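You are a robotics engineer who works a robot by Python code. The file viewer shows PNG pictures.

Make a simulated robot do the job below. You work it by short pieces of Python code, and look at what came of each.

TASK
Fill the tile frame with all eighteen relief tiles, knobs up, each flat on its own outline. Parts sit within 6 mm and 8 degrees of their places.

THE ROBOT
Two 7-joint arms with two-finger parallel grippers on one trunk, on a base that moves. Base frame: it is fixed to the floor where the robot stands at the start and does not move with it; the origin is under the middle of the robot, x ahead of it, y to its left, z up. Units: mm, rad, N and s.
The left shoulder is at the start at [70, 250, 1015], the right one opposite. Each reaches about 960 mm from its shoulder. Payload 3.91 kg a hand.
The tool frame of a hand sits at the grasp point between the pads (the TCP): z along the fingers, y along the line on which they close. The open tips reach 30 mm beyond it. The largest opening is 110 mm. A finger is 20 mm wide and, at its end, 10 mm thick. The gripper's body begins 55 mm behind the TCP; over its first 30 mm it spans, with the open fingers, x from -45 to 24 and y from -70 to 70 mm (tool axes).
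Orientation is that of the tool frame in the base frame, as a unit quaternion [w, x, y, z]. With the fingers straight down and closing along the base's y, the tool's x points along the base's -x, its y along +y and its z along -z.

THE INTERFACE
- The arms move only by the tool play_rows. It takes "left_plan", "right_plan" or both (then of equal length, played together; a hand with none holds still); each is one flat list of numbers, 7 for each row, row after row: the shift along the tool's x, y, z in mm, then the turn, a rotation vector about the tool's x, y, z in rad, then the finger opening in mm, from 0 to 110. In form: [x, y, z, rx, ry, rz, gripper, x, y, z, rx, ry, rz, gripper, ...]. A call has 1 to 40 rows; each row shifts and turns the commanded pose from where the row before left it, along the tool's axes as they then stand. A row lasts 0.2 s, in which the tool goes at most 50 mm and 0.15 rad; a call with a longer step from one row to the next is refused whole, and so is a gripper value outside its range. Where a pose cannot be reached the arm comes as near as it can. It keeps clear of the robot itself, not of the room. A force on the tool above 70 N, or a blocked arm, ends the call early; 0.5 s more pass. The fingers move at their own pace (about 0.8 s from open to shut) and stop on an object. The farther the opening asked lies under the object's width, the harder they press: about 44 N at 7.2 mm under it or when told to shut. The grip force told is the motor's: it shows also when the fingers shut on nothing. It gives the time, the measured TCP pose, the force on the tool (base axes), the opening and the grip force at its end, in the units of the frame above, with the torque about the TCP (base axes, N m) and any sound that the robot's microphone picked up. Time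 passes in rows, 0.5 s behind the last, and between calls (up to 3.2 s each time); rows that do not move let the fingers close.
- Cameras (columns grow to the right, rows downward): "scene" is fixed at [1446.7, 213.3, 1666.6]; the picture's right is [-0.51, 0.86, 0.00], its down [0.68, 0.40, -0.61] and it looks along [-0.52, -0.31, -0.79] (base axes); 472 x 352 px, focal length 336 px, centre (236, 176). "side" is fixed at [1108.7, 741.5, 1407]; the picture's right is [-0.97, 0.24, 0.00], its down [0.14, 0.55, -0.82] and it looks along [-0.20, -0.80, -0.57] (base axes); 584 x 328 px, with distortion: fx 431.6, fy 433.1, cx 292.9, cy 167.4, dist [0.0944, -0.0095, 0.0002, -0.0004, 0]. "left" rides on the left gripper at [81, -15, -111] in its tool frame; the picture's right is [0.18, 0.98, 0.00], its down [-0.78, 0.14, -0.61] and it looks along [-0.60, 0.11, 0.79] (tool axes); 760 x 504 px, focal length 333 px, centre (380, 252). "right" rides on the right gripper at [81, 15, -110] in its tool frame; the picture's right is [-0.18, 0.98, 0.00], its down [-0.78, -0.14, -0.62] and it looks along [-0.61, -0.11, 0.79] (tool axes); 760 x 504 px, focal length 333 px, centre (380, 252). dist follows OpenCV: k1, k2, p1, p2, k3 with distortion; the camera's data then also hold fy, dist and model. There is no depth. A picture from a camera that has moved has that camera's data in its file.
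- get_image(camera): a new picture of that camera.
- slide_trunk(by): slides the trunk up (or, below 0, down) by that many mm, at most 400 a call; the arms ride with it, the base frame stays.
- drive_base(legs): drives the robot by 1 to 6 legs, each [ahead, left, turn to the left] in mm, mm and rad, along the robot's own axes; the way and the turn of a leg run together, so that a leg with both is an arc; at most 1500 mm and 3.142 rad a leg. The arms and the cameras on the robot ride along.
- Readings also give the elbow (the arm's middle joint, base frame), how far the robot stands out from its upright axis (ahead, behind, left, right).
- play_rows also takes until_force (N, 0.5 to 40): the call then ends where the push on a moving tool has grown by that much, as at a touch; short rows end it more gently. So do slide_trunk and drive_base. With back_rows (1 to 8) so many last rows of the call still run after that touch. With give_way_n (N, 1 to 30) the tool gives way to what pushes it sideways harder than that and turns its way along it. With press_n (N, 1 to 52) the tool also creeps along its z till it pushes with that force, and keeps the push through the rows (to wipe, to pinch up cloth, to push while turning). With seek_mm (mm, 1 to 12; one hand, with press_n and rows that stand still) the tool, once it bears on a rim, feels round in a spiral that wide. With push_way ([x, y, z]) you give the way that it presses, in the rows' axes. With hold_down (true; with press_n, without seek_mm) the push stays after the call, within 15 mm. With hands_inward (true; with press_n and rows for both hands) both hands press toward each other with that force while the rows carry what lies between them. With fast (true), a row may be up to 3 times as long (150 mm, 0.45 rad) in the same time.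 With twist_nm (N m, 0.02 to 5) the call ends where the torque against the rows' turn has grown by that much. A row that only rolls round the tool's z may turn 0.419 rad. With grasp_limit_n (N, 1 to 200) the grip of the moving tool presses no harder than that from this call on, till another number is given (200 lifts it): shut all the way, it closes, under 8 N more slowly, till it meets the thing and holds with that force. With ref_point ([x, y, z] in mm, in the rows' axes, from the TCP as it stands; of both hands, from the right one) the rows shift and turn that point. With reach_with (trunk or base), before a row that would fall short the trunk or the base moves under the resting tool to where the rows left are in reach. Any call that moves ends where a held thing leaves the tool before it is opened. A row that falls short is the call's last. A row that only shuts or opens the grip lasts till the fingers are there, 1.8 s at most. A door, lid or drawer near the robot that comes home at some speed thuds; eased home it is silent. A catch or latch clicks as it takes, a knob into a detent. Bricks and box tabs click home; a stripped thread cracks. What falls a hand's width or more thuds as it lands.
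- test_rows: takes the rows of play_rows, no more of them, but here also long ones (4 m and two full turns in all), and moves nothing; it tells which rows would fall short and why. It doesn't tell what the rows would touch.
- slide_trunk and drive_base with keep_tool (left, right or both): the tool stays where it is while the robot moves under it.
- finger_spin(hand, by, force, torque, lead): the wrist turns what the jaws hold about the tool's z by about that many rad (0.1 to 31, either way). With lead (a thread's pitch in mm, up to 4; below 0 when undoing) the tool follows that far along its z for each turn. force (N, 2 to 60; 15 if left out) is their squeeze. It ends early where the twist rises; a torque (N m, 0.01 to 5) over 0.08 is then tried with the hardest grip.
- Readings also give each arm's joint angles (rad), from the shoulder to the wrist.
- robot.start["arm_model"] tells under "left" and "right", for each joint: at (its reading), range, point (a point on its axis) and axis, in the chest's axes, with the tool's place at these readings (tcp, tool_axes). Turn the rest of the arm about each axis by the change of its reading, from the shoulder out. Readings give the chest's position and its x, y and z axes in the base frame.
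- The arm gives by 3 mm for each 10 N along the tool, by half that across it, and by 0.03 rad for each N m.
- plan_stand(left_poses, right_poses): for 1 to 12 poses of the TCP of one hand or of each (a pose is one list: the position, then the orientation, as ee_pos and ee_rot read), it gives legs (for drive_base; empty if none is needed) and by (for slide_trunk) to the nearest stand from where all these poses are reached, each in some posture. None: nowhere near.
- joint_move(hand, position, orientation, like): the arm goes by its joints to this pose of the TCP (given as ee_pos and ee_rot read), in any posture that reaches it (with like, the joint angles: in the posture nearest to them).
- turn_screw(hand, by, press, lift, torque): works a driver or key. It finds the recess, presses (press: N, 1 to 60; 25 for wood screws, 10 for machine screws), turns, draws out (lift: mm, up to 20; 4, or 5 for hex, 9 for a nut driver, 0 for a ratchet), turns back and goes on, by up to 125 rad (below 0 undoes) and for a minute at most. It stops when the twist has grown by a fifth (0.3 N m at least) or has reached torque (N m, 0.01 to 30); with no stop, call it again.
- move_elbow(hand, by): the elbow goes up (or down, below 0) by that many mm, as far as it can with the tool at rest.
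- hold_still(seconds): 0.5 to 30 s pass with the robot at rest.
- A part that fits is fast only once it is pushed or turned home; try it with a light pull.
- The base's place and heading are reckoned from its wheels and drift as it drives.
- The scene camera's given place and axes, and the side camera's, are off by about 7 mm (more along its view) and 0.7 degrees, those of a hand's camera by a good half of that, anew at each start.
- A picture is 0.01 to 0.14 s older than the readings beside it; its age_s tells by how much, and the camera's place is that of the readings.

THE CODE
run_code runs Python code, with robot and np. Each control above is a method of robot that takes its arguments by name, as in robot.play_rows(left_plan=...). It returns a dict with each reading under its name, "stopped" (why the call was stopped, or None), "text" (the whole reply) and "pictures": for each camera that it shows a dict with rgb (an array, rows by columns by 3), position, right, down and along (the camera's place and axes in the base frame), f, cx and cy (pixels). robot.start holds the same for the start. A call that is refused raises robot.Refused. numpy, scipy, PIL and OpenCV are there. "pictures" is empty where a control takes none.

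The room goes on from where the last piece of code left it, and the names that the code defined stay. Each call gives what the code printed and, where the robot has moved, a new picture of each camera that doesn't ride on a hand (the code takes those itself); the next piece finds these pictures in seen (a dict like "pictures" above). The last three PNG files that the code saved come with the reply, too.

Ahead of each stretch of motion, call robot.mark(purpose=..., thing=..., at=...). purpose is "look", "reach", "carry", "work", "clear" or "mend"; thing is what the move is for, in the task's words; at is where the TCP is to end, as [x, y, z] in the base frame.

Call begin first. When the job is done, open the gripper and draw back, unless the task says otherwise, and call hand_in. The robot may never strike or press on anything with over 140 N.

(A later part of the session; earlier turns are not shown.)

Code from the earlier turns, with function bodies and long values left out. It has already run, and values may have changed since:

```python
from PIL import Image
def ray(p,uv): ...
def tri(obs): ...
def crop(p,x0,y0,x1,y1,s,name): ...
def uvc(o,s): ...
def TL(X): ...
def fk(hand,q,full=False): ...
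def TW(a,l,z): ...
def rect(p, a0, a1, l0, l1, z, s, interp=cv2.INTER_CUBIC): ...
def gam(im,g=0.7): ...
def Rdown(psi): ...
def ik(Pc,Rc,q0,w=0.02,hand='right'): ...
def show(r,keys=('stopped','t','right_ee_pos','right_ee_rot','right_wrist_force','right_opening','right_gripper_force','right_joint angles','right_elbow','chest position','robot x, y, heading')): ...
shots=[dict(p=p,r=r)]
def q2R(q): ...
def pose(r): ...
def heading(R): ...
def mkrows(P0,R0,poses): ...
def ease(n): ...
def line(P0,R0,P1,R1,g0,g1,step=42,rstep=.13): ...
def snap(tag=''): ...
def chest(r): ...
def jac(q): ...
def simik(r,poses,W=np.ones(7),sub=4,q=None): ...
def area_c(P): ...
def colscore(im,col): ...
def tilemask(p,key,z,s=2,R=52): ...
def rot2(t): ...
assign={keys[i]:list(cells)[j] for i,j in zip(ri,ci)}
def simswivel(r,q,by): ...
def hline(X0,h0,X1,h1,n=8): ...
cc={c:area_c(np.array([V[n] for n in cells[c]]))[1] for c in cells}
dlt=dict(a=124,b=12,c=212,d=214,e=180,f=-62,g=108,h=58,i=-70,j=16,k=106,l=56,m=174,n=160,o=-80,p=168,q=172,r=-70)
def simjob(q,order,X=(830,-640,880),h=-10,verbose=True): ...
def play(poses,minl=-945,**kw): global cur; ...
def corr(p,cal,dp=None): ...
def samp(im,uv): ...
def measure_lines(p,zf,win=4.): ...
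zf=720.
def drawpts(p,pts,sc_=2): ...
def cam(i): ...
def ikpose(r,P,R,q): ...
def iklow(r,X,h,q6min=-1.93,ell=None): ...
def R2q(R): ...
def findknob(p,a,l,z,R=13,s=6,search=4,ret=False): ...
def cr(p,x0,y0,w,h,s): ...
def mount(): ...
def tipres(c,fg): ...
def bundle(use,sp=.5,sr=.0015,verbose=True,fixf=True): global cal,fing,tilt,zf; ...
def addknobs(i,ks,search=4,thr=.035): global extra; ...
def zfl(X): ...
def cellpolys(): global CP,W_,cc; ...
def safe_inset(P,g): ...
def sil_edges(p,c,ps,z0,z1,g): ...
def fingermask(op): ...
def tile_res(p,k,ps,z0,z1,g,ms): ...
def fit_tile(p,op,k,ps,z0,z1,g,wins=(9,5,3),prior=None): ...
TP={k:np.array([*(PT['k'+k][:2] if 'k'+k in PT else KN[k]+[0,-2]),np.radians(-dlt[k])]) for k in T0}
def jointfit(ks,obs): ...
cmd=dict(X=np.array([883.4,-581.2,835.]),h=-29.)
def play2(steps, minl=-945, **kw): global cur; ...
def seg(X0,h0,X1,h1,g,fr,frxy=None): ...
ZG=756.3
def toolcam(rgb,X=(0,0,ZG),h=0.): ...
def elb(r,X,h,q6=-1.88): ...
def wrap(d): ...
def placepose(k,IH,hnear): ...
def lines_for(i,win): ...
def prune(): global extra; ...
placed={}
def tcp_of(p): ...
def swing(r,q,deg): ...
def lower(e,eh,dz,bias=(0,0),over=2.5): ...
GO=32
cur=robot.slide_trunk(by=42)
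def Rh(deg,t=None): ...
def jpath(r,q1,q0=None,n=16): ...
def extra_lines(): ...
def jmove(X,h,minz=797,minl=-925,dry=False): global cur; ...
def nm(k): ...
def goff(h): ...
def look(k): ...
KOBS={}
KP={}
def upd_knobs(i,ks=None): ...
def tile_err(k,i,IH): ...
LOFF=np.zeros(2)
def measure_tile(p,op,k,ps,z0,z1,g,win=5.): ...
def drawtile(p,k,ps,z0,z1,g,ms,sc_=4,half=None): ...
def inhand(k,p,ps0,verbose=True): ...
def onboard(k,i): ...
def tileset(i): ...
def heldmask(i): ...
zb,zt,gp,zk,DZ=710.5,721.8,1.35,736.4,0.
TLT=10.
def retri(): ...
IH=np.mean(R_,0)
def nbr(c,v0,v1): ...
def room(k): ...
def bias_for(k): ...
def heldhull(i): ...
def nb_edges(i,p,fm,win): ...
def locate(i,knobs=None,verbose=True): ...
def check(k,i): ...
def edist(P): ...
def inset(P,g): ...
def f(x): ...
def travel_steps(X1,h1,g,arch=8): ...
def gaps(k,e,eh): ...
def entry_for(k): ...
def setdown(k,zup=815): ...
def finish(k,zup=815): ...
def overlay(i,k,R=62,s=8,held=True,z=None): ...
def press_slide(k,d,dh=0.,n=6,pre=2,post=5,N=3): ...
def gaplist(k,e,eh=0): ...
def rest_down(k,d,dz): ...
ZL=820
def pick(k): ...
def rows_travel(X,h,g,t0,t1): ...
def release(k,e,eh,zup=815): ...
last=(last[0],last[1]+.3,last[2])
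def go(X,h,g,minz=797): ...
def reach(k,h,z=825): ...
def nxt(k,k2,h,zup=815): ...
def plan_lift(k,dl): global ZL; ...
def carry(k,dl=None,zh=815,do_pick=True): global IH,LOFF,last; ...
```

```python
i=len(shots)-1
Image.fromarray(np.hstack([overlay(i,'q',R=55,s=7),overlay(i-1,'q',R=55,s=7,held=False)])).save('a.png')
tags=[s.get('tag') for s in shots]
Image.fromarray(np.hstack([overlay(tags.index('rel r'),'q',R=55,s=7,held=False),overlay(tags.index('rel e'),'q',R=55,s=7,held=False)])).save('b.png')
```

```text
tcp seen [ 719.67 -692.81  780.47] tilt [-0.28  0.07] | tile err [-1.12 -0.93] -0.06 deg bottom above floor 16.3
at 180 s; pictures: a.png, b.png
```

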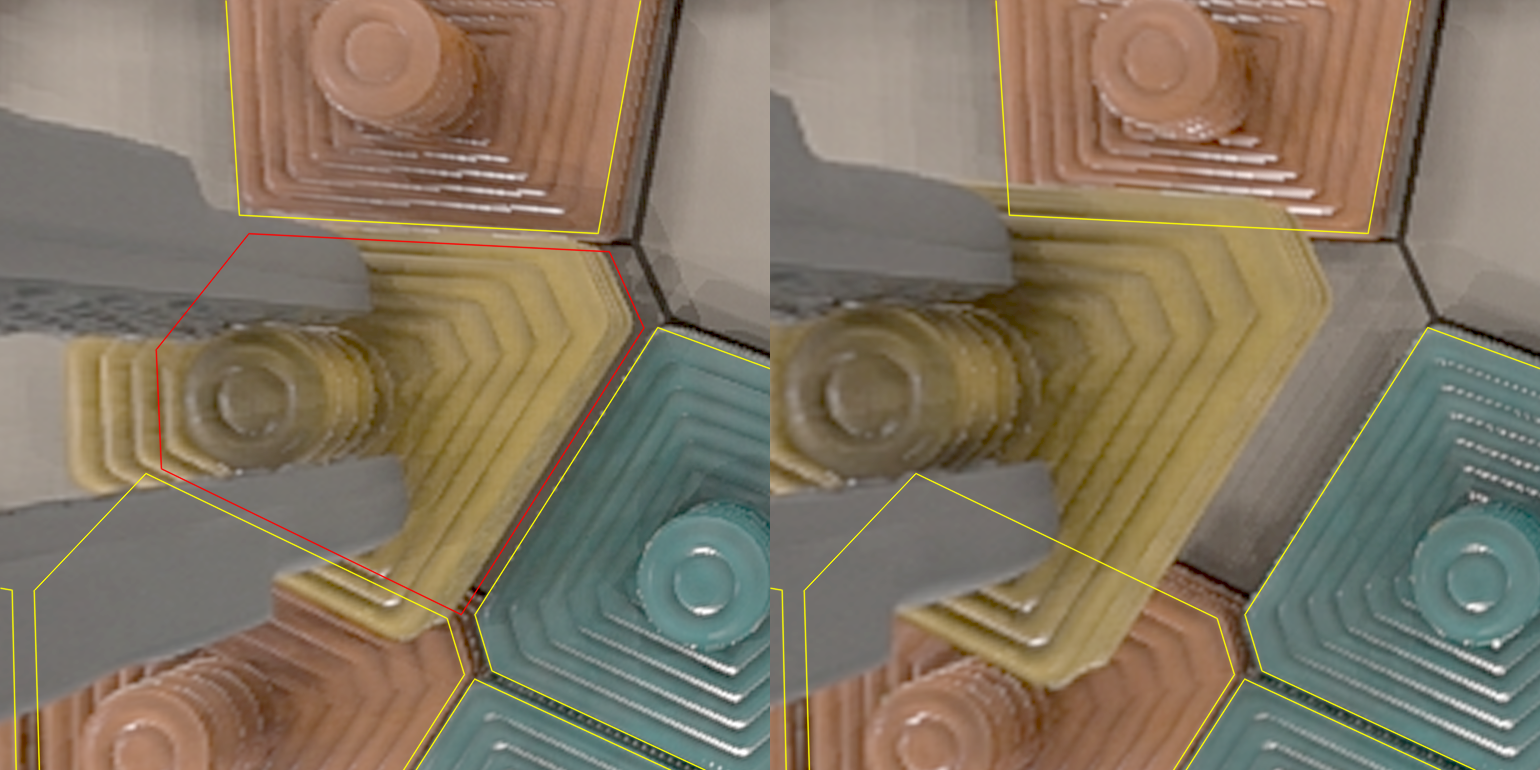

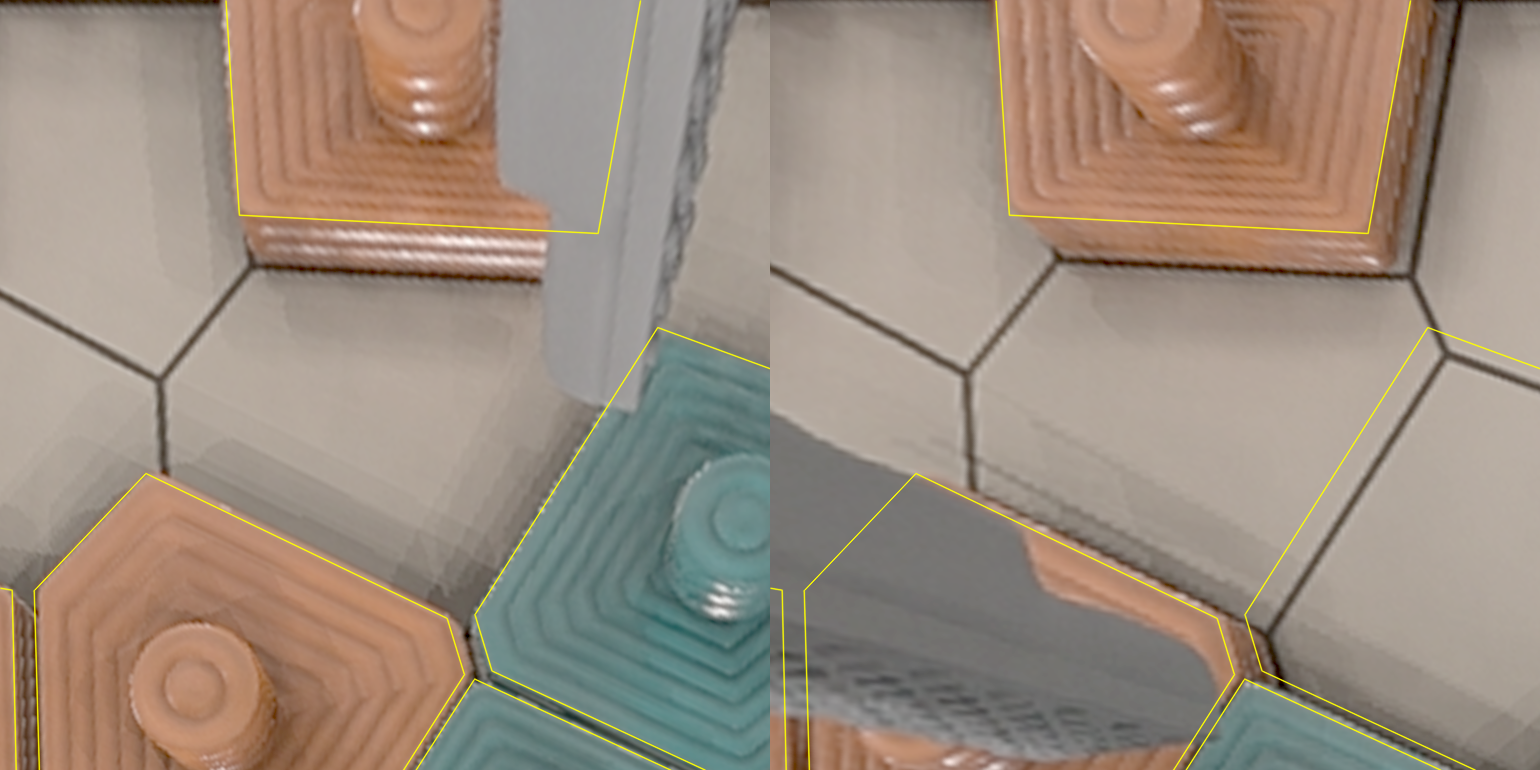

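```python
def where(k):
    snap('down '+k);i=len(shots)-1;locate(i,KP);e,eh,dz=tile_err(k,i,IH)
    T=TL(cur['right_wrist_torque'])[0];F=TL(cur.get('right_mean force',cur['right_wrist_force']))[0];fz=max(F[2]+.6,1)
    print(' gaps',gaps(k,e,eh),'F',F,'contact at (a,l) mm',np.array([-(T[1]+.045*F[0]),T[0]-.045*F[1]])/fz*1000);return e,eh,dz
def press_down(k,zup=815):
    e,eh,dz=last;en=entry_for(k);X=cmd['X'].copy();X1=X+np.r_[en-e,0];h=cmd['h']-eh
    play2([(X1,h,10)]*9,press_n=3,minl=-955);cmd['X']=TL(pose(cur)[0])[0]
    e,eh,dz=where(k)
    if dz>1.6 or cur['stopped']:
        Image.fromarray(overlay(len(shots)-1,k,R=55,s=7)).save('a.png');raise RuntimeError('not seated')
    return release(k,e,eh,zup)
im=press_down('q');im2=reach('p',100);Image.fromarray(np.hstack([im,im2[:,:400]])).save('a.png')
```

```text
rows dt 2.0 stop None | tcp [ 719.3 -691.5  769.6] h 100.3 cmd [ 720.1 -691.9  779.8] F [-0.4, -0.3, -0.6] open 16.4 43.9 | elbow [ 404. -892.  958.] pred [ 407. -894.  959.]
 locate 0 / 0 knobs c:1.4,0.1 n:0.7,0.3 r:-1.8,-0.5 edges c3:-0.1 dp [-0.7 -1.9  0.5]
 tcp seen [ 719.71 -691.92  770.73] tilt [-0.24  0.17] | tile err [-1.04  0.04] -0.04 deg bottom above floor 6.5
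 gaps {'d': 0.3, 'r': 1.8, 'c': 2.1} F [-0.05 -0.1  -0.83] contact at (a,l) mm [-19.91   8.13]
 tcp seen [ 719.71 -691.92  770.73] tilt [-0.24  0.17] | tile err [-1.04  0.04] -0.04 deg bottom above floor 6.5
Traceback (most recent call last):
  File "code74", line 13, in <module>
    im=press_down('q');im2=reach('p',100);Image.fromarray(np.hstack([im,im2[:,:400]])).save('a.png')
  File "code74", line 11, in press_down
    Image.fromarray(overlay(len(shots)-1,k,R=55,s=7)).save('a.png');raise RuntimeError('not seated')
                                                                    ^^^^^^^^^^^^^^^^^^^^^^^^^^^^^^^^
RuntimeError: not seated
at 182 s; pictures: scene, side, r.png, a.png
```

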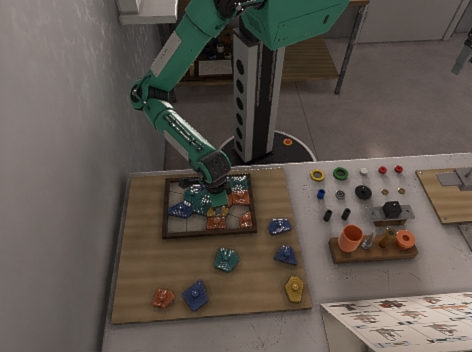

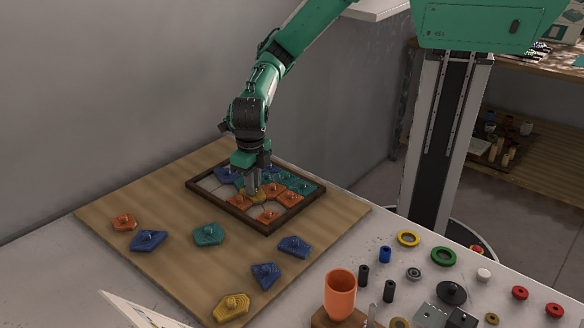

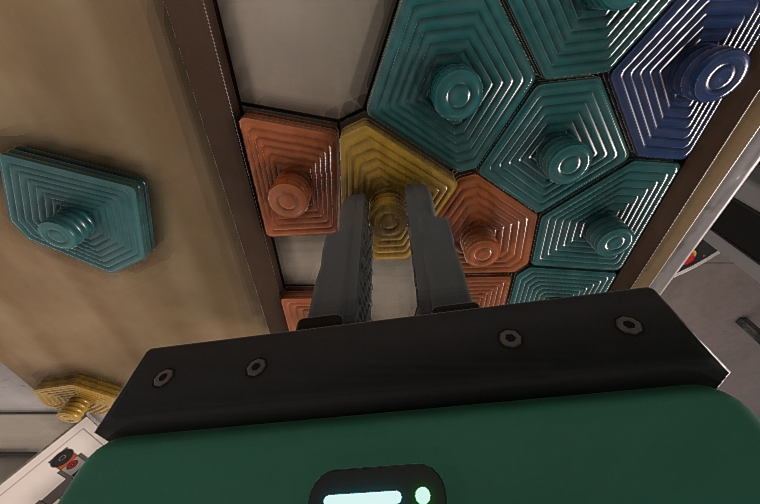

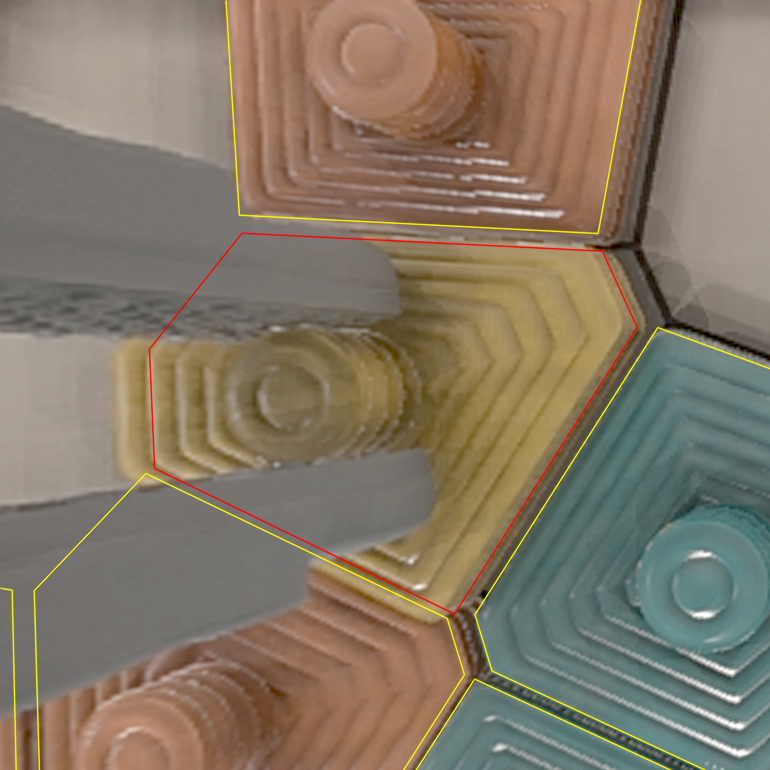

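```python
rest_down('q',(.5,-.2),6.5);im=finish('q');im2=reach('p',100);Image.fromarray(np.hstack([im,im2[:,:400]])).save('a.png')
```

```text
rows dt 1.2 stop stopped in row 2 (right hand): the force on the tool changed by as much as was asked; the commanded pose now lies on the row's line, as far along as the tool got | tcp [ 720.4 -691.5  765.7] h 100.3 cmd [ 719.8 -691.7  760.1] F [-0.7, 0.1, 0.4] open 16.4 44.3 | elbow [ 406. -892.  959.] pred [ 404. -891.  956.]
 locate 0 / 0 knobs c:1.2,0.5 r:-0.5,-0.6 edges c3:0.2 dp [ 0.1 -1.2 -1.2]
 tcp seen [ 720.15 -692.39  764.88] tilt [-0.14  0.11] | tile err [-0.52 -0.49] -0.05 deg bottom above floor 0.7
 gaps {'d': 1.0, 'r': 1.6, 'c': 1.6}
 rows dt 1.6 stop None | tcp [ 720.  -691.3  815.6] h 100.3 cmd [ 720.4 -691.5  815. ] F [0.4, 0.2, 0.0] open 32.1 0.0 | elbow [ 415. -899.  968.] pred [ 413. -901.  968.]
 locate 7 / 1 knobs c:0.1,0.8 r:-2.3,-0.6 edges d6:-0.4 c3:-0.1 r5:1.0 dp [-0.1 -3.   0.3]
 placed q off [-0.69 -0.45] -0.0 deg n 56 knob off [-1.29 -0.45] 0.049
 jm dt 2.0 stop None | tcp [ 784.9 -497.9  824.6] cmd [ 785.  -498.6  825. ] h 99.9 open 32.1 | elbow [ 573. -801.  974.] dq 0.01 sag 809.0 hand l -824.0
 look p [ 785.88 -496.95] th -167.6 n 106 rms 0.68 knob [ 784.77 -498.02] 0.051 knob in tile [1.32 0.8 ] [(0, 15, -0.3), (1, 42, 0.2), (2, 18, -1.5), (3, 15, 0.3), (4, 16, 0.2)]
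at 187 s; pictures: scene, side, r.png, a.png
```

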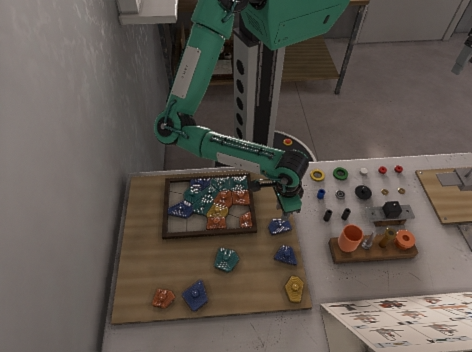

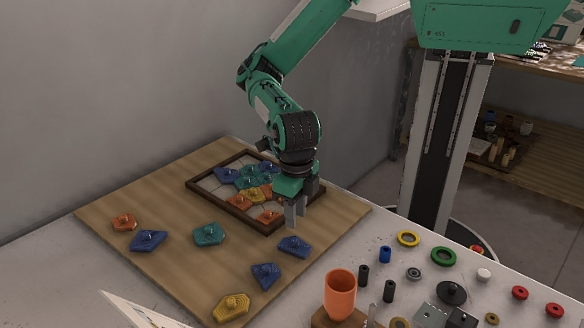

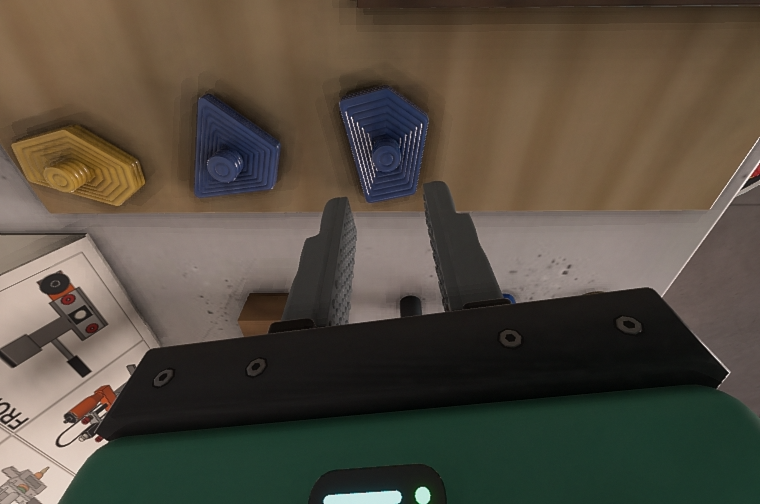

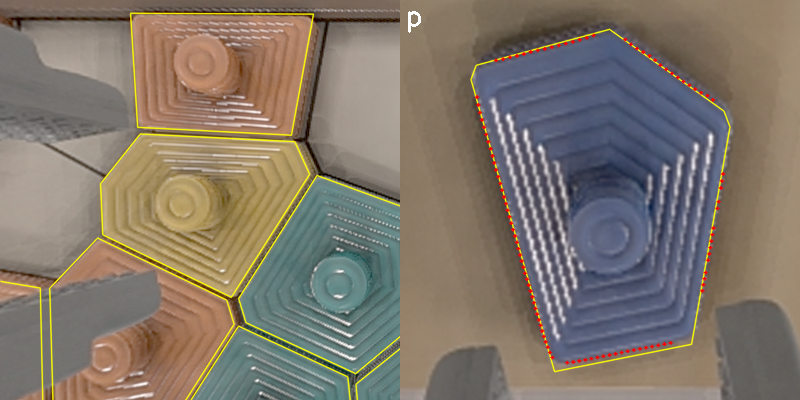

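```python
TP['p']=np.array([785.1,-498,np.radians(-167.7)]);carry('p',dl=-192)
```

```text
lift to 820 sag 802.0
 rows dt 3.2 stop None | tcp [ 784.5 -496.3  820.5] h 99.9 cmd [ 785.1 -498.   820. ] F [-0.3, -1.3, -1.2] open 16.8 28.3 | elbow [ 569. -801.  970.] pred [ 570. -800.  970.]
 inhand p [-0.61 -0.16] th 92.5 (exp 92.3) n 61 rms 0.11 [(0, 15, -0.1), (1, 14, 0.1), (2, 11, -0.2), (3, 5, 0.2), (4, 16, 0.0)]
 sim elbow minl -869 maxz 970 err 0.0 hand l -866 [-0.41  0.2   0.79  2.14  0.45 -1.93  1.51]
 rows dt 5.4 None [ 606.65 -819.5   815.5 ] elbow [ 240. -852.  943.] pred [ 255. -773.  894.]
 inhand p [-0.68 -0.2 ] th 92.7 (exp 92.5) n 59 rms 0.14 [(0, 15, -0.1), (1, 13, 0.2), (2, 11, -0.0), (3, 5, 0.3), (4, 15, 0.0)]
 locate 24 / 2 knobs h:-0.9,-0.5 j:-1.5,-0.8 n:0.9,0.2 edges h4:-0.4 j2:-0.5 j3:-0.0 n1:0.3 dp [ 0.6 -0.5 -0. ]
 tcp seen [ 607.57 -818.13  814.22] tilt [-0.33 -0.03] | tile err [0.69 0.79] -0.04 deg bottom above floor 50.0
 rows dt 1.0 stop None | tcp [ 605.1 -819.   778.8] h -92.5 cmd [ 606.5 -818.9  780. ] F [-0.1, 0.0, -1.6] open 16.8 28.6 | elbow [ 237. -845.  937.] pred [ 236. -847.  937.]
 inhand p [-0.6  -0.14] th 92.6 (exp 92.6) n 54 rms 0.15 [(0, 15, 0.1), (1, 7, 0.2), (2, 11, 0.2), (3, 5, 0.2), (4, 16, 0.0)]
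 locate 14 / 1 knobs h:-1.1,-0.5 j:-1.1,-0.4 n:1.3,-0.2 edges h4:-0.6 h5:-0.1 j3:-0.1 n1:0.2 dp [0.9 0.5 0.1]
 tcp seen [ 605.78 -818.63  779.5 ] tilt [ 0.02 -0.14] | tile err [-0.83  0.19] -0.00 deg bottom above floor 15.3
 aim [-0.03  0.56] {'n': 2.6, 'wall': 1.2, 'j': 0.9} entry [0.22 0.31] {'n': 2.9, 'wall': 1.5, 'j': 0.9} gaps now {'n': 3.0, 'wall': 0.4, 'j': 1.7}
at 196 s; pictures: scene, side, r.png, a.png
```

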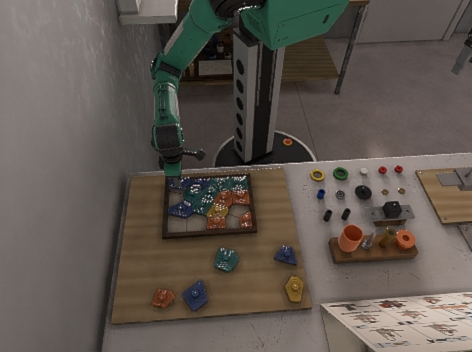

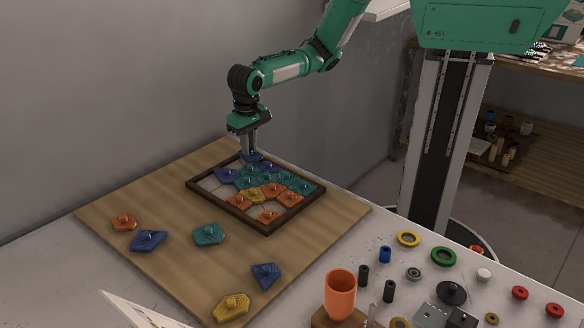

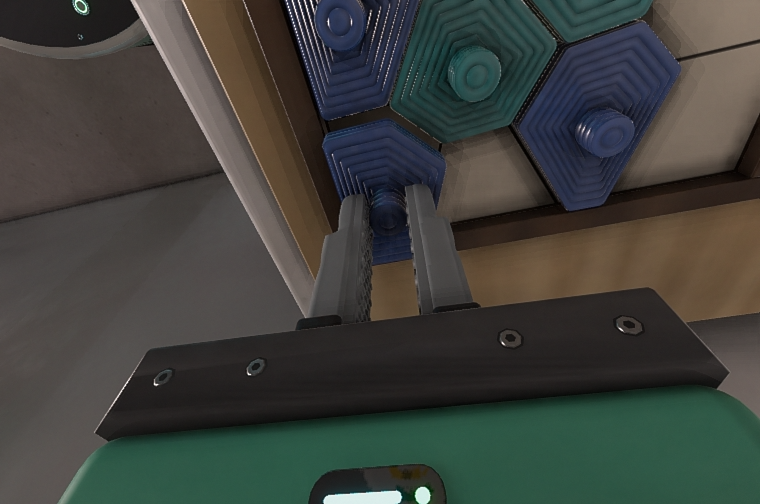

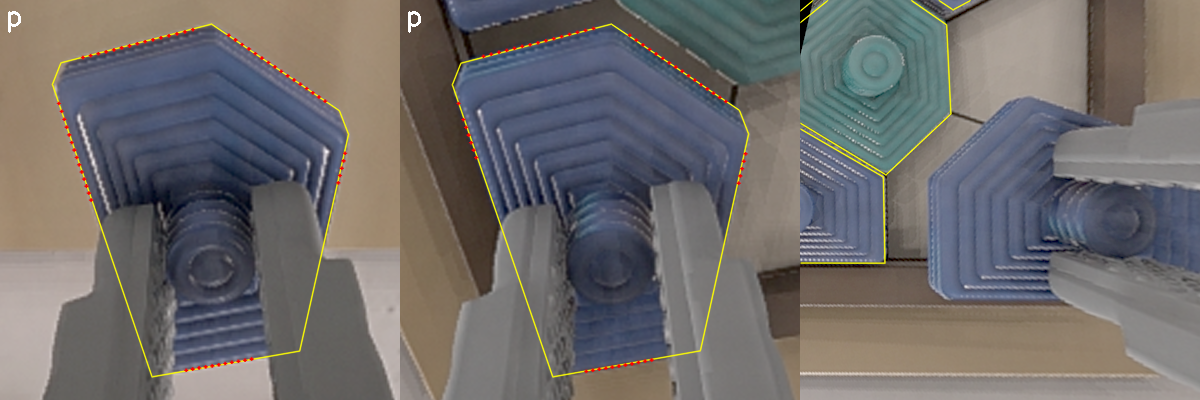

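```python
def opt_off(k,flt,rad,ctr):
    best=None
    for dx in np.arange(-rad,rad+.01,.2):
        for dy in np.arange(-rad,rad+.01,.2):
            d=np.hypot(dx,dy)
            if d>rad+1e-6:continue
            g=np.array([v for ty,v in gaplist(k,ctr+[dx,dy]) if flt(ty)]+[9.]);s_=np.exp(-(np.maximum(g,0)/1.2)**2).sum()+(-np.minimum(g,0)).sum()+.03*d
            if best is None or s_<best[0]:best=(s_,ctr+[dx,dy])
    return best[1]
def setdown2(k,zup=815,r1=1.2,r2=.6):
    e,eh,dz=last;b=bias_for(k);en=entry_for(k)
    e1=opt_off(k,lambda t:t!='wall',r1,en);e2=opt_off(k,lambda t:t=='wall',r2,en);print(' stage1',e1,gaps(k,e1,0),'stage2',e2,gaps(k,e2,0),'aim',b)
    X0=cmd['X'].copy();h1=cmd['h']-eh;at=lambda t,hgt:(np.r_[X0[:2]-e+t,X0[2]-dz+hgt],h1,10)
    play2([at(e1,dz-1.5),at(e1,10.6),at(e2,10.),at(e2,7),at(b,2.5),at(b,-2.5)],until_force=4,minl=-955)
    return finish(k,zup)
im=setdown2('p');Image.fromarray(im).save('a.png');im2=reach('i',-15);Image.fromarray(np.hstack([im,im2[:,:400]])).save('a.png')
```

```text
stage1 [-0.58 -0.49] {'n': 3.7, 'wall': 0.7, 'j': 2.0} stage2 [0.62 0.71] {'n': 2.5, 'wall': 1.9, 'j': 0.3} aim [-0.03  0.56]
 rows dt 2.0 stop stopped in row 6 (right hand): the force on the tool changed by as much as was asked; the commanded pose now lies on the row's line, as far along as the tool got | tcp [ 605.4 -818.   763.6] h -92.6 cmd [ 606.9 -818.6  762.2] F [-0.1, 0.4, -1.2] open 16.8 28.3 | elbow [ 235. -840.  933.] pred [ 236. -842.  934.]
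 locate 9 / 1 knobs h:-0.9,-1.4 j:-1.3,0.6 n:4.3,0.7 edges h4:-0.7 h5:-0.3 j3:-0.3 dp [ 1.2 -1.   0. ]
 tcp seen [ 606.46 -816.94  764.33] tilt [ 0.07 -0.04] | tile err [-0.1   1.96] 0.13 deg bottom above floor 0.1
 gaps {'n': 1.2, 'wall': 1.1, 'j': -0.1}
 rows dt 1.6 stop None | tcp [ 606.1 -816.8  815.2] h -92.6 cmd [ 605.4 -818.   815. ] F [-0.3, -0.1, -0.2] open 31.8 0.0 | elbow [ 240. -851.  938.] pred [ 242. -852.  939.]
 locate 21 / 1 knobs h:-0.5,-0.9 j:-1.7,0.7 n:2.3,0.4 edges h4:-0.6 h5:-0.2 j2:-0.5 j3:-0.3 n1:0.3 dp [ 0.5 -0.8  0.3]
 placed p off [0.1  1.75] 0.1 deg n 68 knob off [-0.7   2.15] 0.066
Traceback (most recent call last):
  File "code77", line 17, in <module>
    im=setdown2('p');Image.fromarray(im).save('a.png');im2=reach('i',-15);Image.fromarray(np.hstack([im,im2[:,:400]])).save('a.png')
                                                           ~~~~~^^^^^^^^^
  File "code70", line 7, in reach
    go((*XY,z),h,GO,minz=788);snap('hov '+k);return look(k)
    ~~^^^^^^^^^^^^^^^^^^^^^^^
  File "code70", line 4, in go
    if jpath(cur,q)[:,2].min()>=minz or not rows_travel(X,h,g,TLT,TLT): jmove(X,h,minz=minz)
                                                                        ~~~~~^^^^^^^^^^^^^^^
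  File "code34", line 19, in jmove
    if dry or jp[:,5].min()<minl or jp[:,2].min()<minz or jp[:,6].min()<830 or jp[:,7].min()<-985: raise RuntimeError('path %s\n%s'%(q,jp.round()))
                                                                                                   ^^^^^^^^^^^^^^^^^^^^^^^^^^^^^^^^^^^^^^^^^^^^^^^^
RuntimeError: path [ 0.54  0.55 -0.45  1.44  0.69 -1.74  1.01]
[[ 605. -818.  816.    0.  241. -850.  938. -883.]
 [ 627. -789.  803.    3.  266. -843.  925. -864.]
 [ 650. -760.  793.    5.  291. -835.  915. -842.]
 [ 671. -731.  786.    7.  317. -826.  907. -819.]
 [ 692. -702.  781.    9.  343. -818.  902. -796.]
 [ 712. -674.  778.   10.  369. -809.  898. -771.]
 [ 731. -647.  777.   10.  395. -801.  896. -746.]
 [ 749. -621.  778.   11.  421. -792.  897. -721.]
 [ 767. -597.  780.   11.  446. -784.  900. -696.]
 [ 784. -575.  783.   10.  471. -775.  904. -672.]
 [ 801. -555.  788.    9.  496. -767.  910. -649.]
 [ 817. -538.  794.    8.  519. -760.  919. -631.]
 [ 833. -523.  800.    7.  542. -752.  929. -615.]
 [ 850. -510.  808.    5.  564. -745.  941. -599.]
 [ 866. -501.  816.    2.  585. -739.  954. -586.]
 [ 884. -494.  826.    0.  605. -733.  969. -574.]]
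at 200 s; pictures: scene, side, r.png, a.png
```

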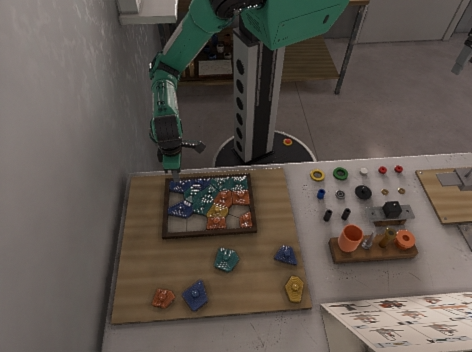

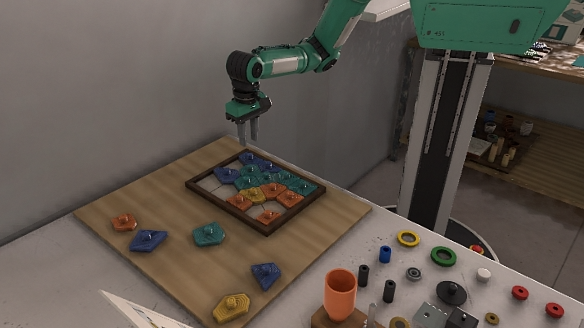

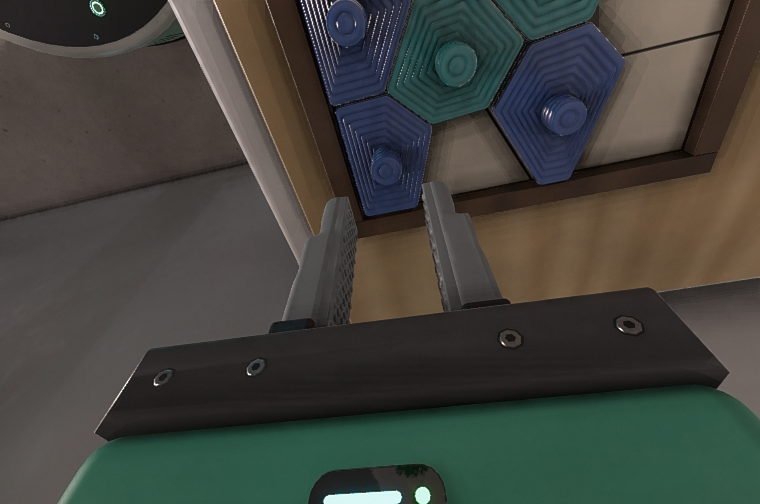

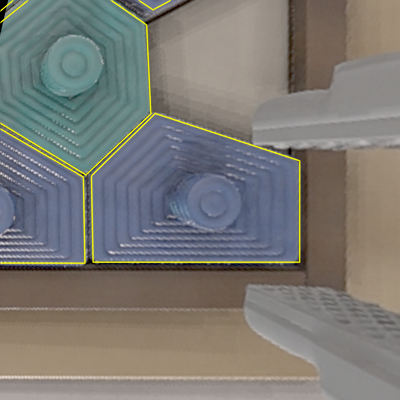

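```python
def reach(k,h):
    XY=TP[k][:2];robot.mark(purpose='reach',thing=nm(k),at=[float(x) for x in TW(*XY,ZG)])
    for z in(825,835,845,855,865,875):
        if jpath(cur,iklow(cur,(*XY,z),h,q6min=-1.74)[0])[:,2].min()>=789:break
    jmove((*XY,z),h,minz=788);snap('hov '+k);return look(k)
Image.fromarray(reach('i',-10)).save('a.png')
```

```text
jm dt 3.2 stop None | tcp [ 885.9 -492.1  853.7] cmd [ 885.  -492.4  855. ] h -9.9 open 31.8 | elbow [ 621. -753.  996.] dq 0.02 sag 791.0 hand l -883.0
 look i [ 883.68 -491.44] th 68.5 n 74 rms 0.13 knob [ 883.97 -491.42] 0.054 knob in tile [ 0.12 -0.26] [(0, 29, -0.0), (1, 44, 0.0), (2, 1, -0.3)]
at 203 s; pictures: scene, side, r.png, a.png
```

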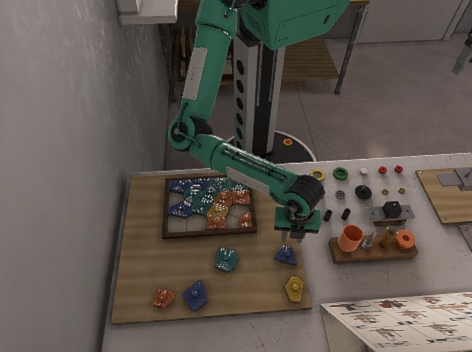

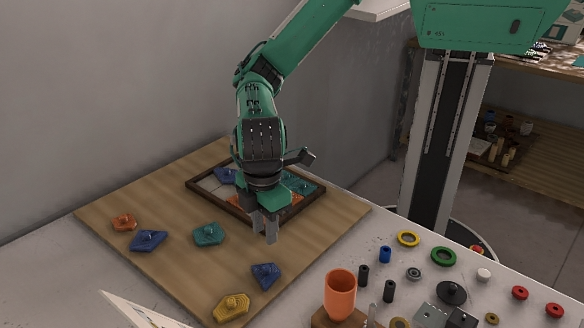

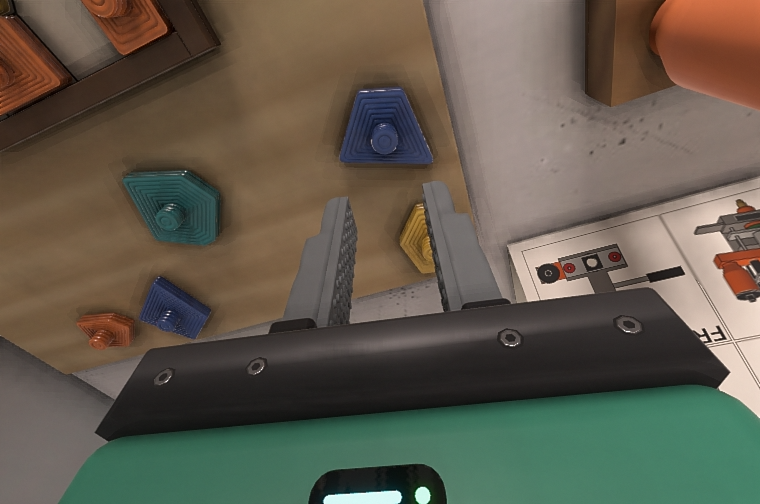

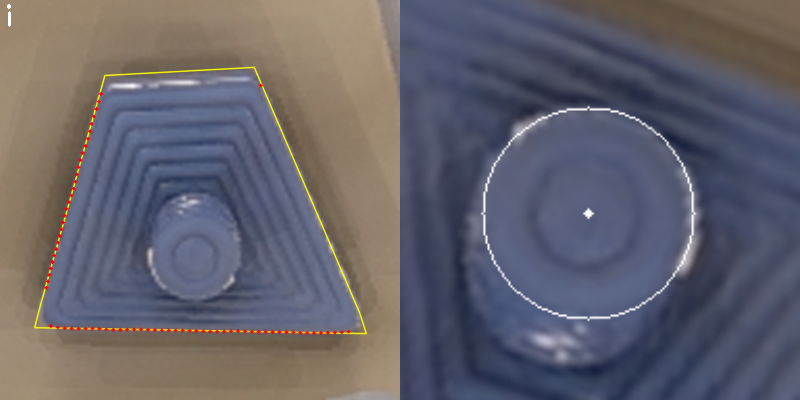

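```python
def plan_lift(k,dl,zh=815):
    global ZL
    h=cmd['h'];q1,e=iklow(cur,(*cc[assign[k]],zh),h+dl,q6min=-1.74)
    for ZL in(820,832,844,856,870,885):
        q0=simik(cur,[(TW(*TP[k][:2],z),Rh(h),10) for z in(800,ZG,800,ZL)])[-1][0];jp=jpath(cur,q1,q0)
        if jp[:,2].min()>800:break
    print(' lift to',ZL,'sag',jp[:,2].min().round(),'elbow',jp[:,5].min().round())
def go(X,h,g,minz=797): jmove(X,h,minz=minz)
TP['i']=np.array([884.2,-492,np.radians(68.7)])
for zh in(815,825,835):plan_lift('i',-69,zh)
```

```text
lift to 885 sag 800.0 elbow -894.0
 lift to 870 sag 801.0 elbow -904.0
 lift to 856 sag 801.0 elbow -914.0
at 203 s; pictures: none, as the robot has not moved
```

```python
_pl=plan_lift
def plan_lift(k,dl): _pl(k,dl,ZHV)
ZHV=825;carry('i',dl=-69,zh=ZHV);i=len(shots)-1
Image.fromarray(np.hstack([overlay(i,'i',R=55,s=6),overlay(i-1,'i',R=55,s=6,held=False)])).save('b.png')
```

```text
lift to 870 sag 801.0 elbow -904.0
 rows dt 3.3 stop None | tcp [ 883.8 -490.4  869.7] h -10.1 cmd [ 884.2 -492.   870. ] F [0.1, 0.6, -0.4] open 16.6 29.5 | elbow [ 627. -756.  999.] pred [ 627. -754. 1000.]
 inhand i [ 1.45 -0.14] th 78.9 (exp 78.7) n 36 rms 0.48 [(0, 13, 0.0), (1, 9, -1.0), (2, 1, 0.1), (3, 13, -0.1)]
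 jm dt 3.3 stop None | tcp [ 655.5 -830.3  825.1] cmd [ 655.6 -830.5  825. ] h -79.1 open 16.6 | elbow [ 296. -924.  987.] dq 0.06 sag 800.0 hand l -896.0
 inhand i [ 1.59 -0.08] th 78.5 (exp 78.9) n 32 rms 0.66 [(1, 9, -1.2), (2, 7, 0.2), (3, 16, -0.1)]
 locate 22 / 1 knobs h:0.4,0.6 j:-1.0,-0.1 p:0.4,-0.2 edges h4:-0.2 j3:-0.0 r4:0.1 dp [ 0.2 -0.3  0.3]
 tcp seen [ 656.3  -829.81  825.23] tilt [0.   0.16] | tile err [0.69 1.68] 0.06 deg bottom above floor 61.0
 rows dt 0.9 stop None | tcp [ 657.5 -832.7  777.9] h -79.1 cmd [ 655.1 -831.1  779. ] F [1.5, 0.7, -1.0] open 16.6 29.9 | elbow [ 292. -912.  977.] pred [ 293. -916.  979.]
 inhand i [ 1.55 -0.18] th 79.0 (exp 78.9) n 28 rms 0.55 [(0, 3, 0.4), (1, 9, -1.0), (3, 16, -0.1)]
 locate 22 / 1 knobs h:0.0,1.6 j:-1.5,0.7 p:1.0,0.3 edges h4:-0.3 j3:-0.3 r4:0.0 dp [ 1.6 -0.4  0.6]
 tcp seen [ 656.23 -831.23  778.63] tilt [-0.06  0.2 ] | tile err [0.56 0.29] 0.00 deg bottom above floor 14.4
 aim [-0.05  0.84] {'p': 2.0, 'wall': 2.1, 'h': 2.0, 'j': 2.0} entry [-0.05  0.84] {'p': 2.0, 'wall': 2.1, 'h': 2.0, 'j': 2.0} gaps now {'p': 2.7, 'wall': 1.5, 'h': 1.8, 'j': 2.6}
 tcp seen [ 656.23 -831.23  778.63] tilt [-0.06  0.2 ] | tile err [0.56 0.29] 0.00 deg bottom above floor 14.4
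at 211 s; pictures: scene, side, r.png, a.png, b.png
```

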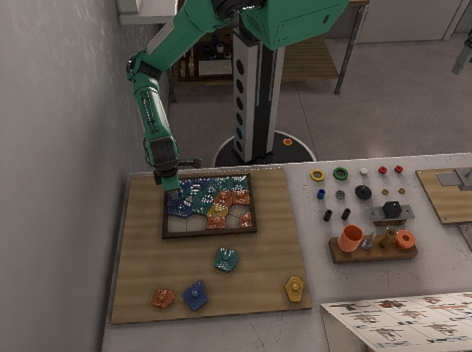

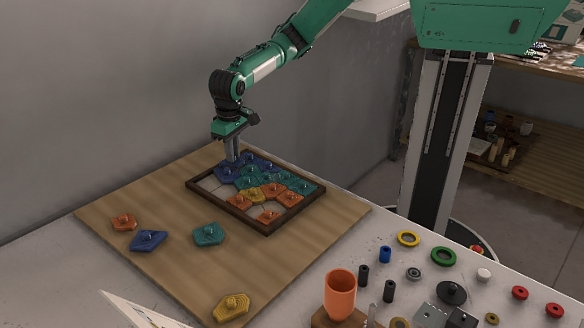

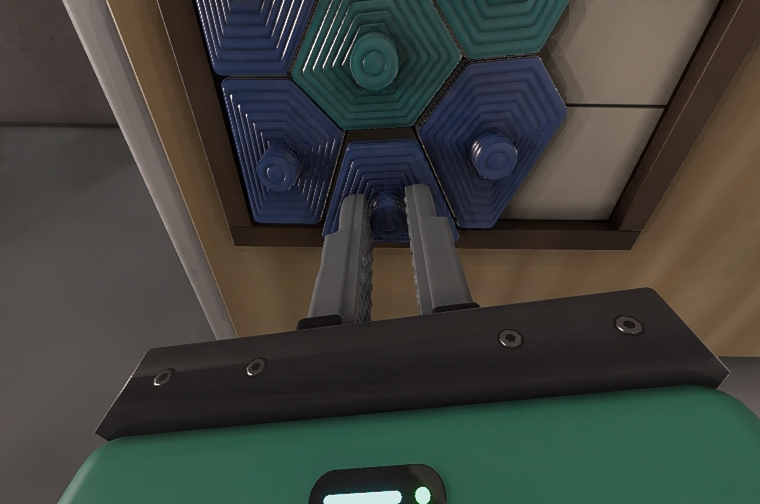

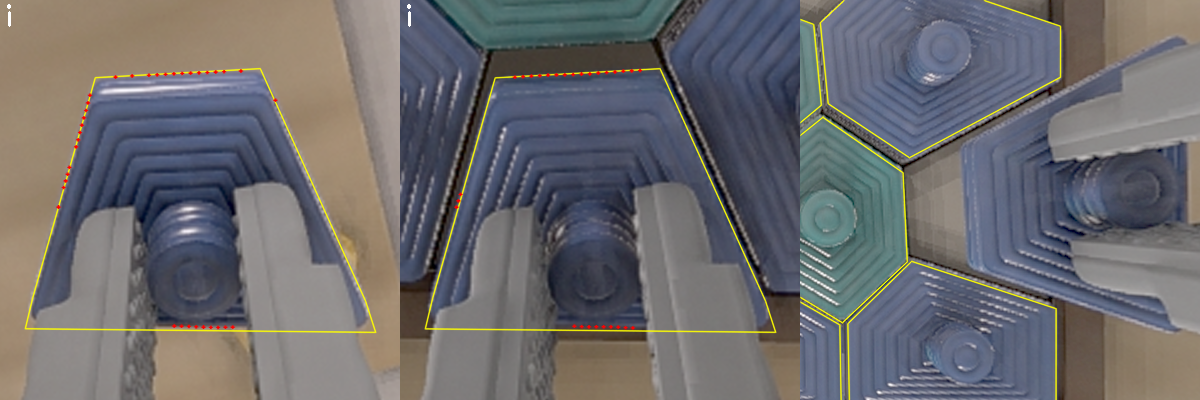

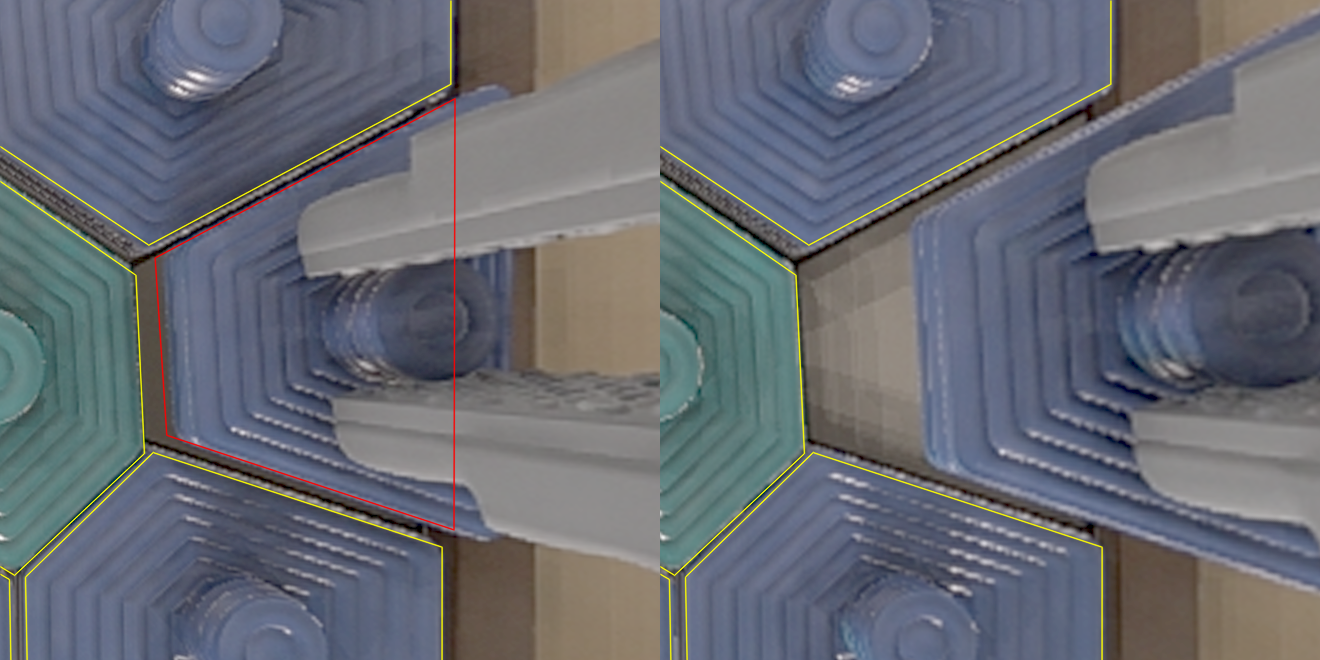

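```python
DZ=-1.5;IH=np.mean([inhand('i',s['p'],IH)[0] for s in shots[-3:]],0);e,eh,dz=tile_err('i',len(shots)-1,IH);last=(e+[-.2,.25],eh,dz)
im=setdown2('i',r1=.6,r2=.4);DZ=0.;Image.fromarray(im).save('a.png');im2=reach('g',-55);Image.fromarray(np.hstack([im,im2[:,:400]])).save('a.png')
```

```text
inhand i [ 1.89 -0.22] th 79.2 (exp 78.9) n 41 rms 0.21 [(0, 15, 0.1), (1, 9, -0.3), (2, 1, 0.3), (3, 16, -0.2)]
 inhand i [ 2.06 -0.07] th 78.5 (exp 78.9) n 32 rms 0.35 [(1, 9, -0.6), (2, 7, 0.2), (3, 16, -0.2)]
 inhand i [ 2.01 -0.2 ] th 79.1 (exp 78.9) n 32 rms 0.30 [(0, 6, 0.4), (1, 9, -0.3), (2, 1, 0.6), (3, 16, -0.2)]
 tcp seen [ 656.23 -831.23  778.63] tilt [-0.06  0.2 ] | tile err [ 0.64 -0.24] 0.04 deg bottom above floor 12.9
 stage1 [-0.05  0.24] {'p': 2.2, 'wall': 1.5, 'h': 2.3, 'j': 2.6} stage2 [-0.05  1.24] {'p': 1.9, 'wall': 2.5, 'h': 1.9, 'j': 1.6} aim [-0.05  0.84]
 rows dt 2.0 stop stopped in row 6 (right hand): the force on the tool changed by as much as was asked; the commanded pose now lies on the row's line, as far along as the tool got | tcp [ 654.6 -830.5  766.3] h -79.1 cmd [ 654.6 -830.3  763.5] F [-0.6, 0.1, 0.2] open 16.6 30.0 | elbow [ 289. -909.  973.] pred [ 290. -910.  974.]
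 locate 19 / 1 knobs h:-0.2,-0.2 j:-1.6,2.1 p:0.4,-0.3 edges h4:-0.5 r4:-0.1 dp [ 0.1 -0.1  0.4]
 tcp seen [ 655.08 -830.01  764.69] tilt [0.03 0.24] | tile err [-0.43  1.02] 0.06 deg bottom above floor -1.0
 gaps {'p': 1.6, 'wall': 2.2, 'h': 2.3, 'j': 1.8}
 rows dt 1.7 stop None | tcp [ 655.7 -830.6  812.4] h -79.1 cmd [ 654.6 -830.5  815. ] F [0.6, 0.5, -0.3] open 31.2 0.0 | elbow [ 292. -917.  981.] pred [ 294. -921.  984.]
 locate 21 / 1 knobs h:0.4,0.8 j:-1.6,0.2 p:0.4,0.3 edges h2:0.5 h4:-0.2 j3:-0.3 r4:0.0 p3:0.3 dp [1.  0.4 0.6]
 placed i off [-0.43  1.08] 0.1 deg n 26 knob off [-0.83  1.68] 0.053
 jm dt 2.5 stop None | tcp [ 883.5 -675.9  824.5] cmd [ 883.5 -675.5  825. ] h -54.9 open 31.2 | elbow [ 545. -824.  969.] dq 0.01 sag 792.0 hand l -898.0
 look g [ 883.05 -672.6 ] th -107.6 n 81 rms 0.52 knob [ 881.94 -672.27] 0.06 knob in tile [ 0.02 -1.16] [(0, 3, 0.3), (1, 7, 0.2), (2, 14, 0.3), (3, 8, -0.5), (4, 35, 0.1), (5, 14, -0.1)]
at 217 s; pictures: scene, side, r.png, a.png
```

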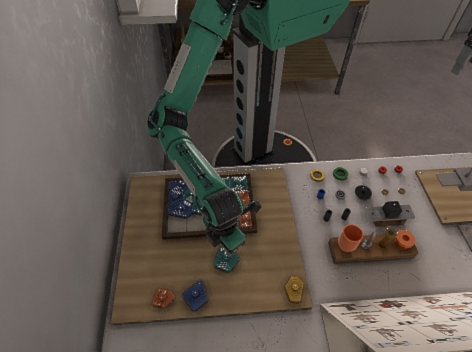

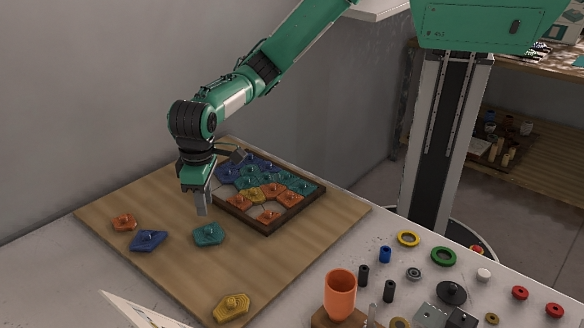

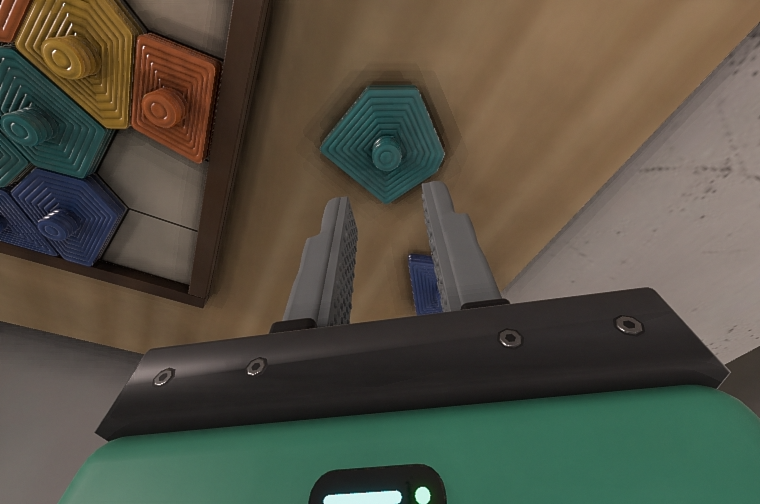

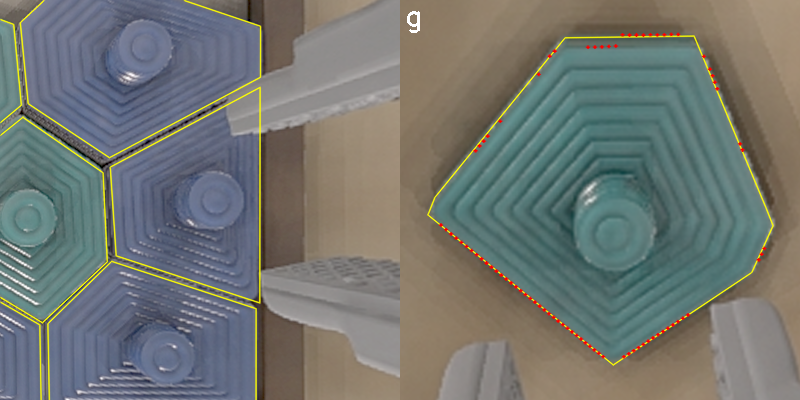

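```python
TP['g'][:2]=[883.3,-673.8];ZHV=815;carry('g',dl=108);i=len(shots)-1
Image.fromarray(np.hstack([overlay(i,'g',R=55,s=6),overlay(i-1,'g',R=55,s=6,held=False)])).save('b.png')
```

```text
lift to 820 sag 810.0 elbow -892.0
 rows dt 3.1 stop None | tcp [ 884.4 -673.7  820.6] h -54.9 cmd [ 883.3 -673.8  820. ] F [0.5, 0.5, -1.8] open 16.6 34.4 | elbow [ 544. -822.  967.] pred [ 545. -822.  966.]
 inhand g [1.47 0.03] th -52.6 (exp -52.6) n 48 rms 0.15 [(1, 21, 0.2), (2, 14, 0.0), (4, 7, 0.1), (5, 6, 0.1)]
 jm dt 2.7 stop None | tcp [ 752.6 -762.3  814. ] cmd [ 752.8 -761.7  815. ] h 52.4 open 16.6 | elbow [ 404. -896.  964.] dq 0.02 sag 811.0 hand l -869.0
 inhand g [ 1.56 -0.06] th -52.4 (exp -52.6) n 56 rms 0.57 [(1, 1, 0.8), (2, 14, 0.1), (3, 27, -0.1), (4, 8, -0.0), (5, 6, 0.2)]
 locate 35 / 2 knobs d:-1.3,0.8 e:-2.2,0.5 r:-0.2,-0.5 q:0.5,-0.9 edges h4:0.0 d6:-0.3 q0:0.3 q5:0.0 dp [-0.8 -0.7 -0.6]
 tcp seen [ 752.95 -762.07  814.49] tilt [-0.21  0.22] | tile err [ 0.12 -0.15] -0.13 deg bottom above floor 50.3
 rows dt 1.0 stop None | tcp [ 752.5 -761.7  780.6] h 52.9 cmd [ 752.9 -761.6  779.7] F [-0.1, 0.0, -0.9] open 16.6 34.5 | elbow [ 404. -890.  957.] pred [ 405. -891.  958.]
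 inhand g [1.58 0.05] th -51.8 (exp -52.6) n 57 rms 0.85 [(1, 12, 0.8), (2, 14, 0.1), (3, 20, -1.2), (4, 8, 0.1), (5, 3, 0.1)]
 locate 21 / 2 knobs h:1.2,-0.2 e:-1.7,0.8 r:0.3,-0.3 q:0.6,-0.9 edges h4:-0.1 h5:0.3 d6:-0.4 q0:0.1 q5:-0.1 dp [-1.1  0.1 -0.3]
 tcp seen [ 753.06 -761.59  779.41] tilt [0.04 0.17] | tile err [0.43 0.29] 0.28 deg bottom above floor 15.2
 aim [0.18 0.28] {'q': 1.6, 'r': 1.5, 'h': 1.7, 'wall': 1.1, 'c': 2.2} entry [0.18 0.03] {'q': 1.8, 'r': 1.6, 'h': 1.6, 'wall': 1.1, 'c': 2.4} gaps now {'q': 1.7, 'r': 1.6, 'h': 1.9, 'wall': 0.7, 'c': 2.0}
 tcp seen [ 753.06 -761.59  779.41] tilt [0.04 0.17] | tile err [0.43 0.29] 0.28 deg bottom above floor 15.2
at 224 s; pictures: scene, side, r.png, a.png, b.png
```

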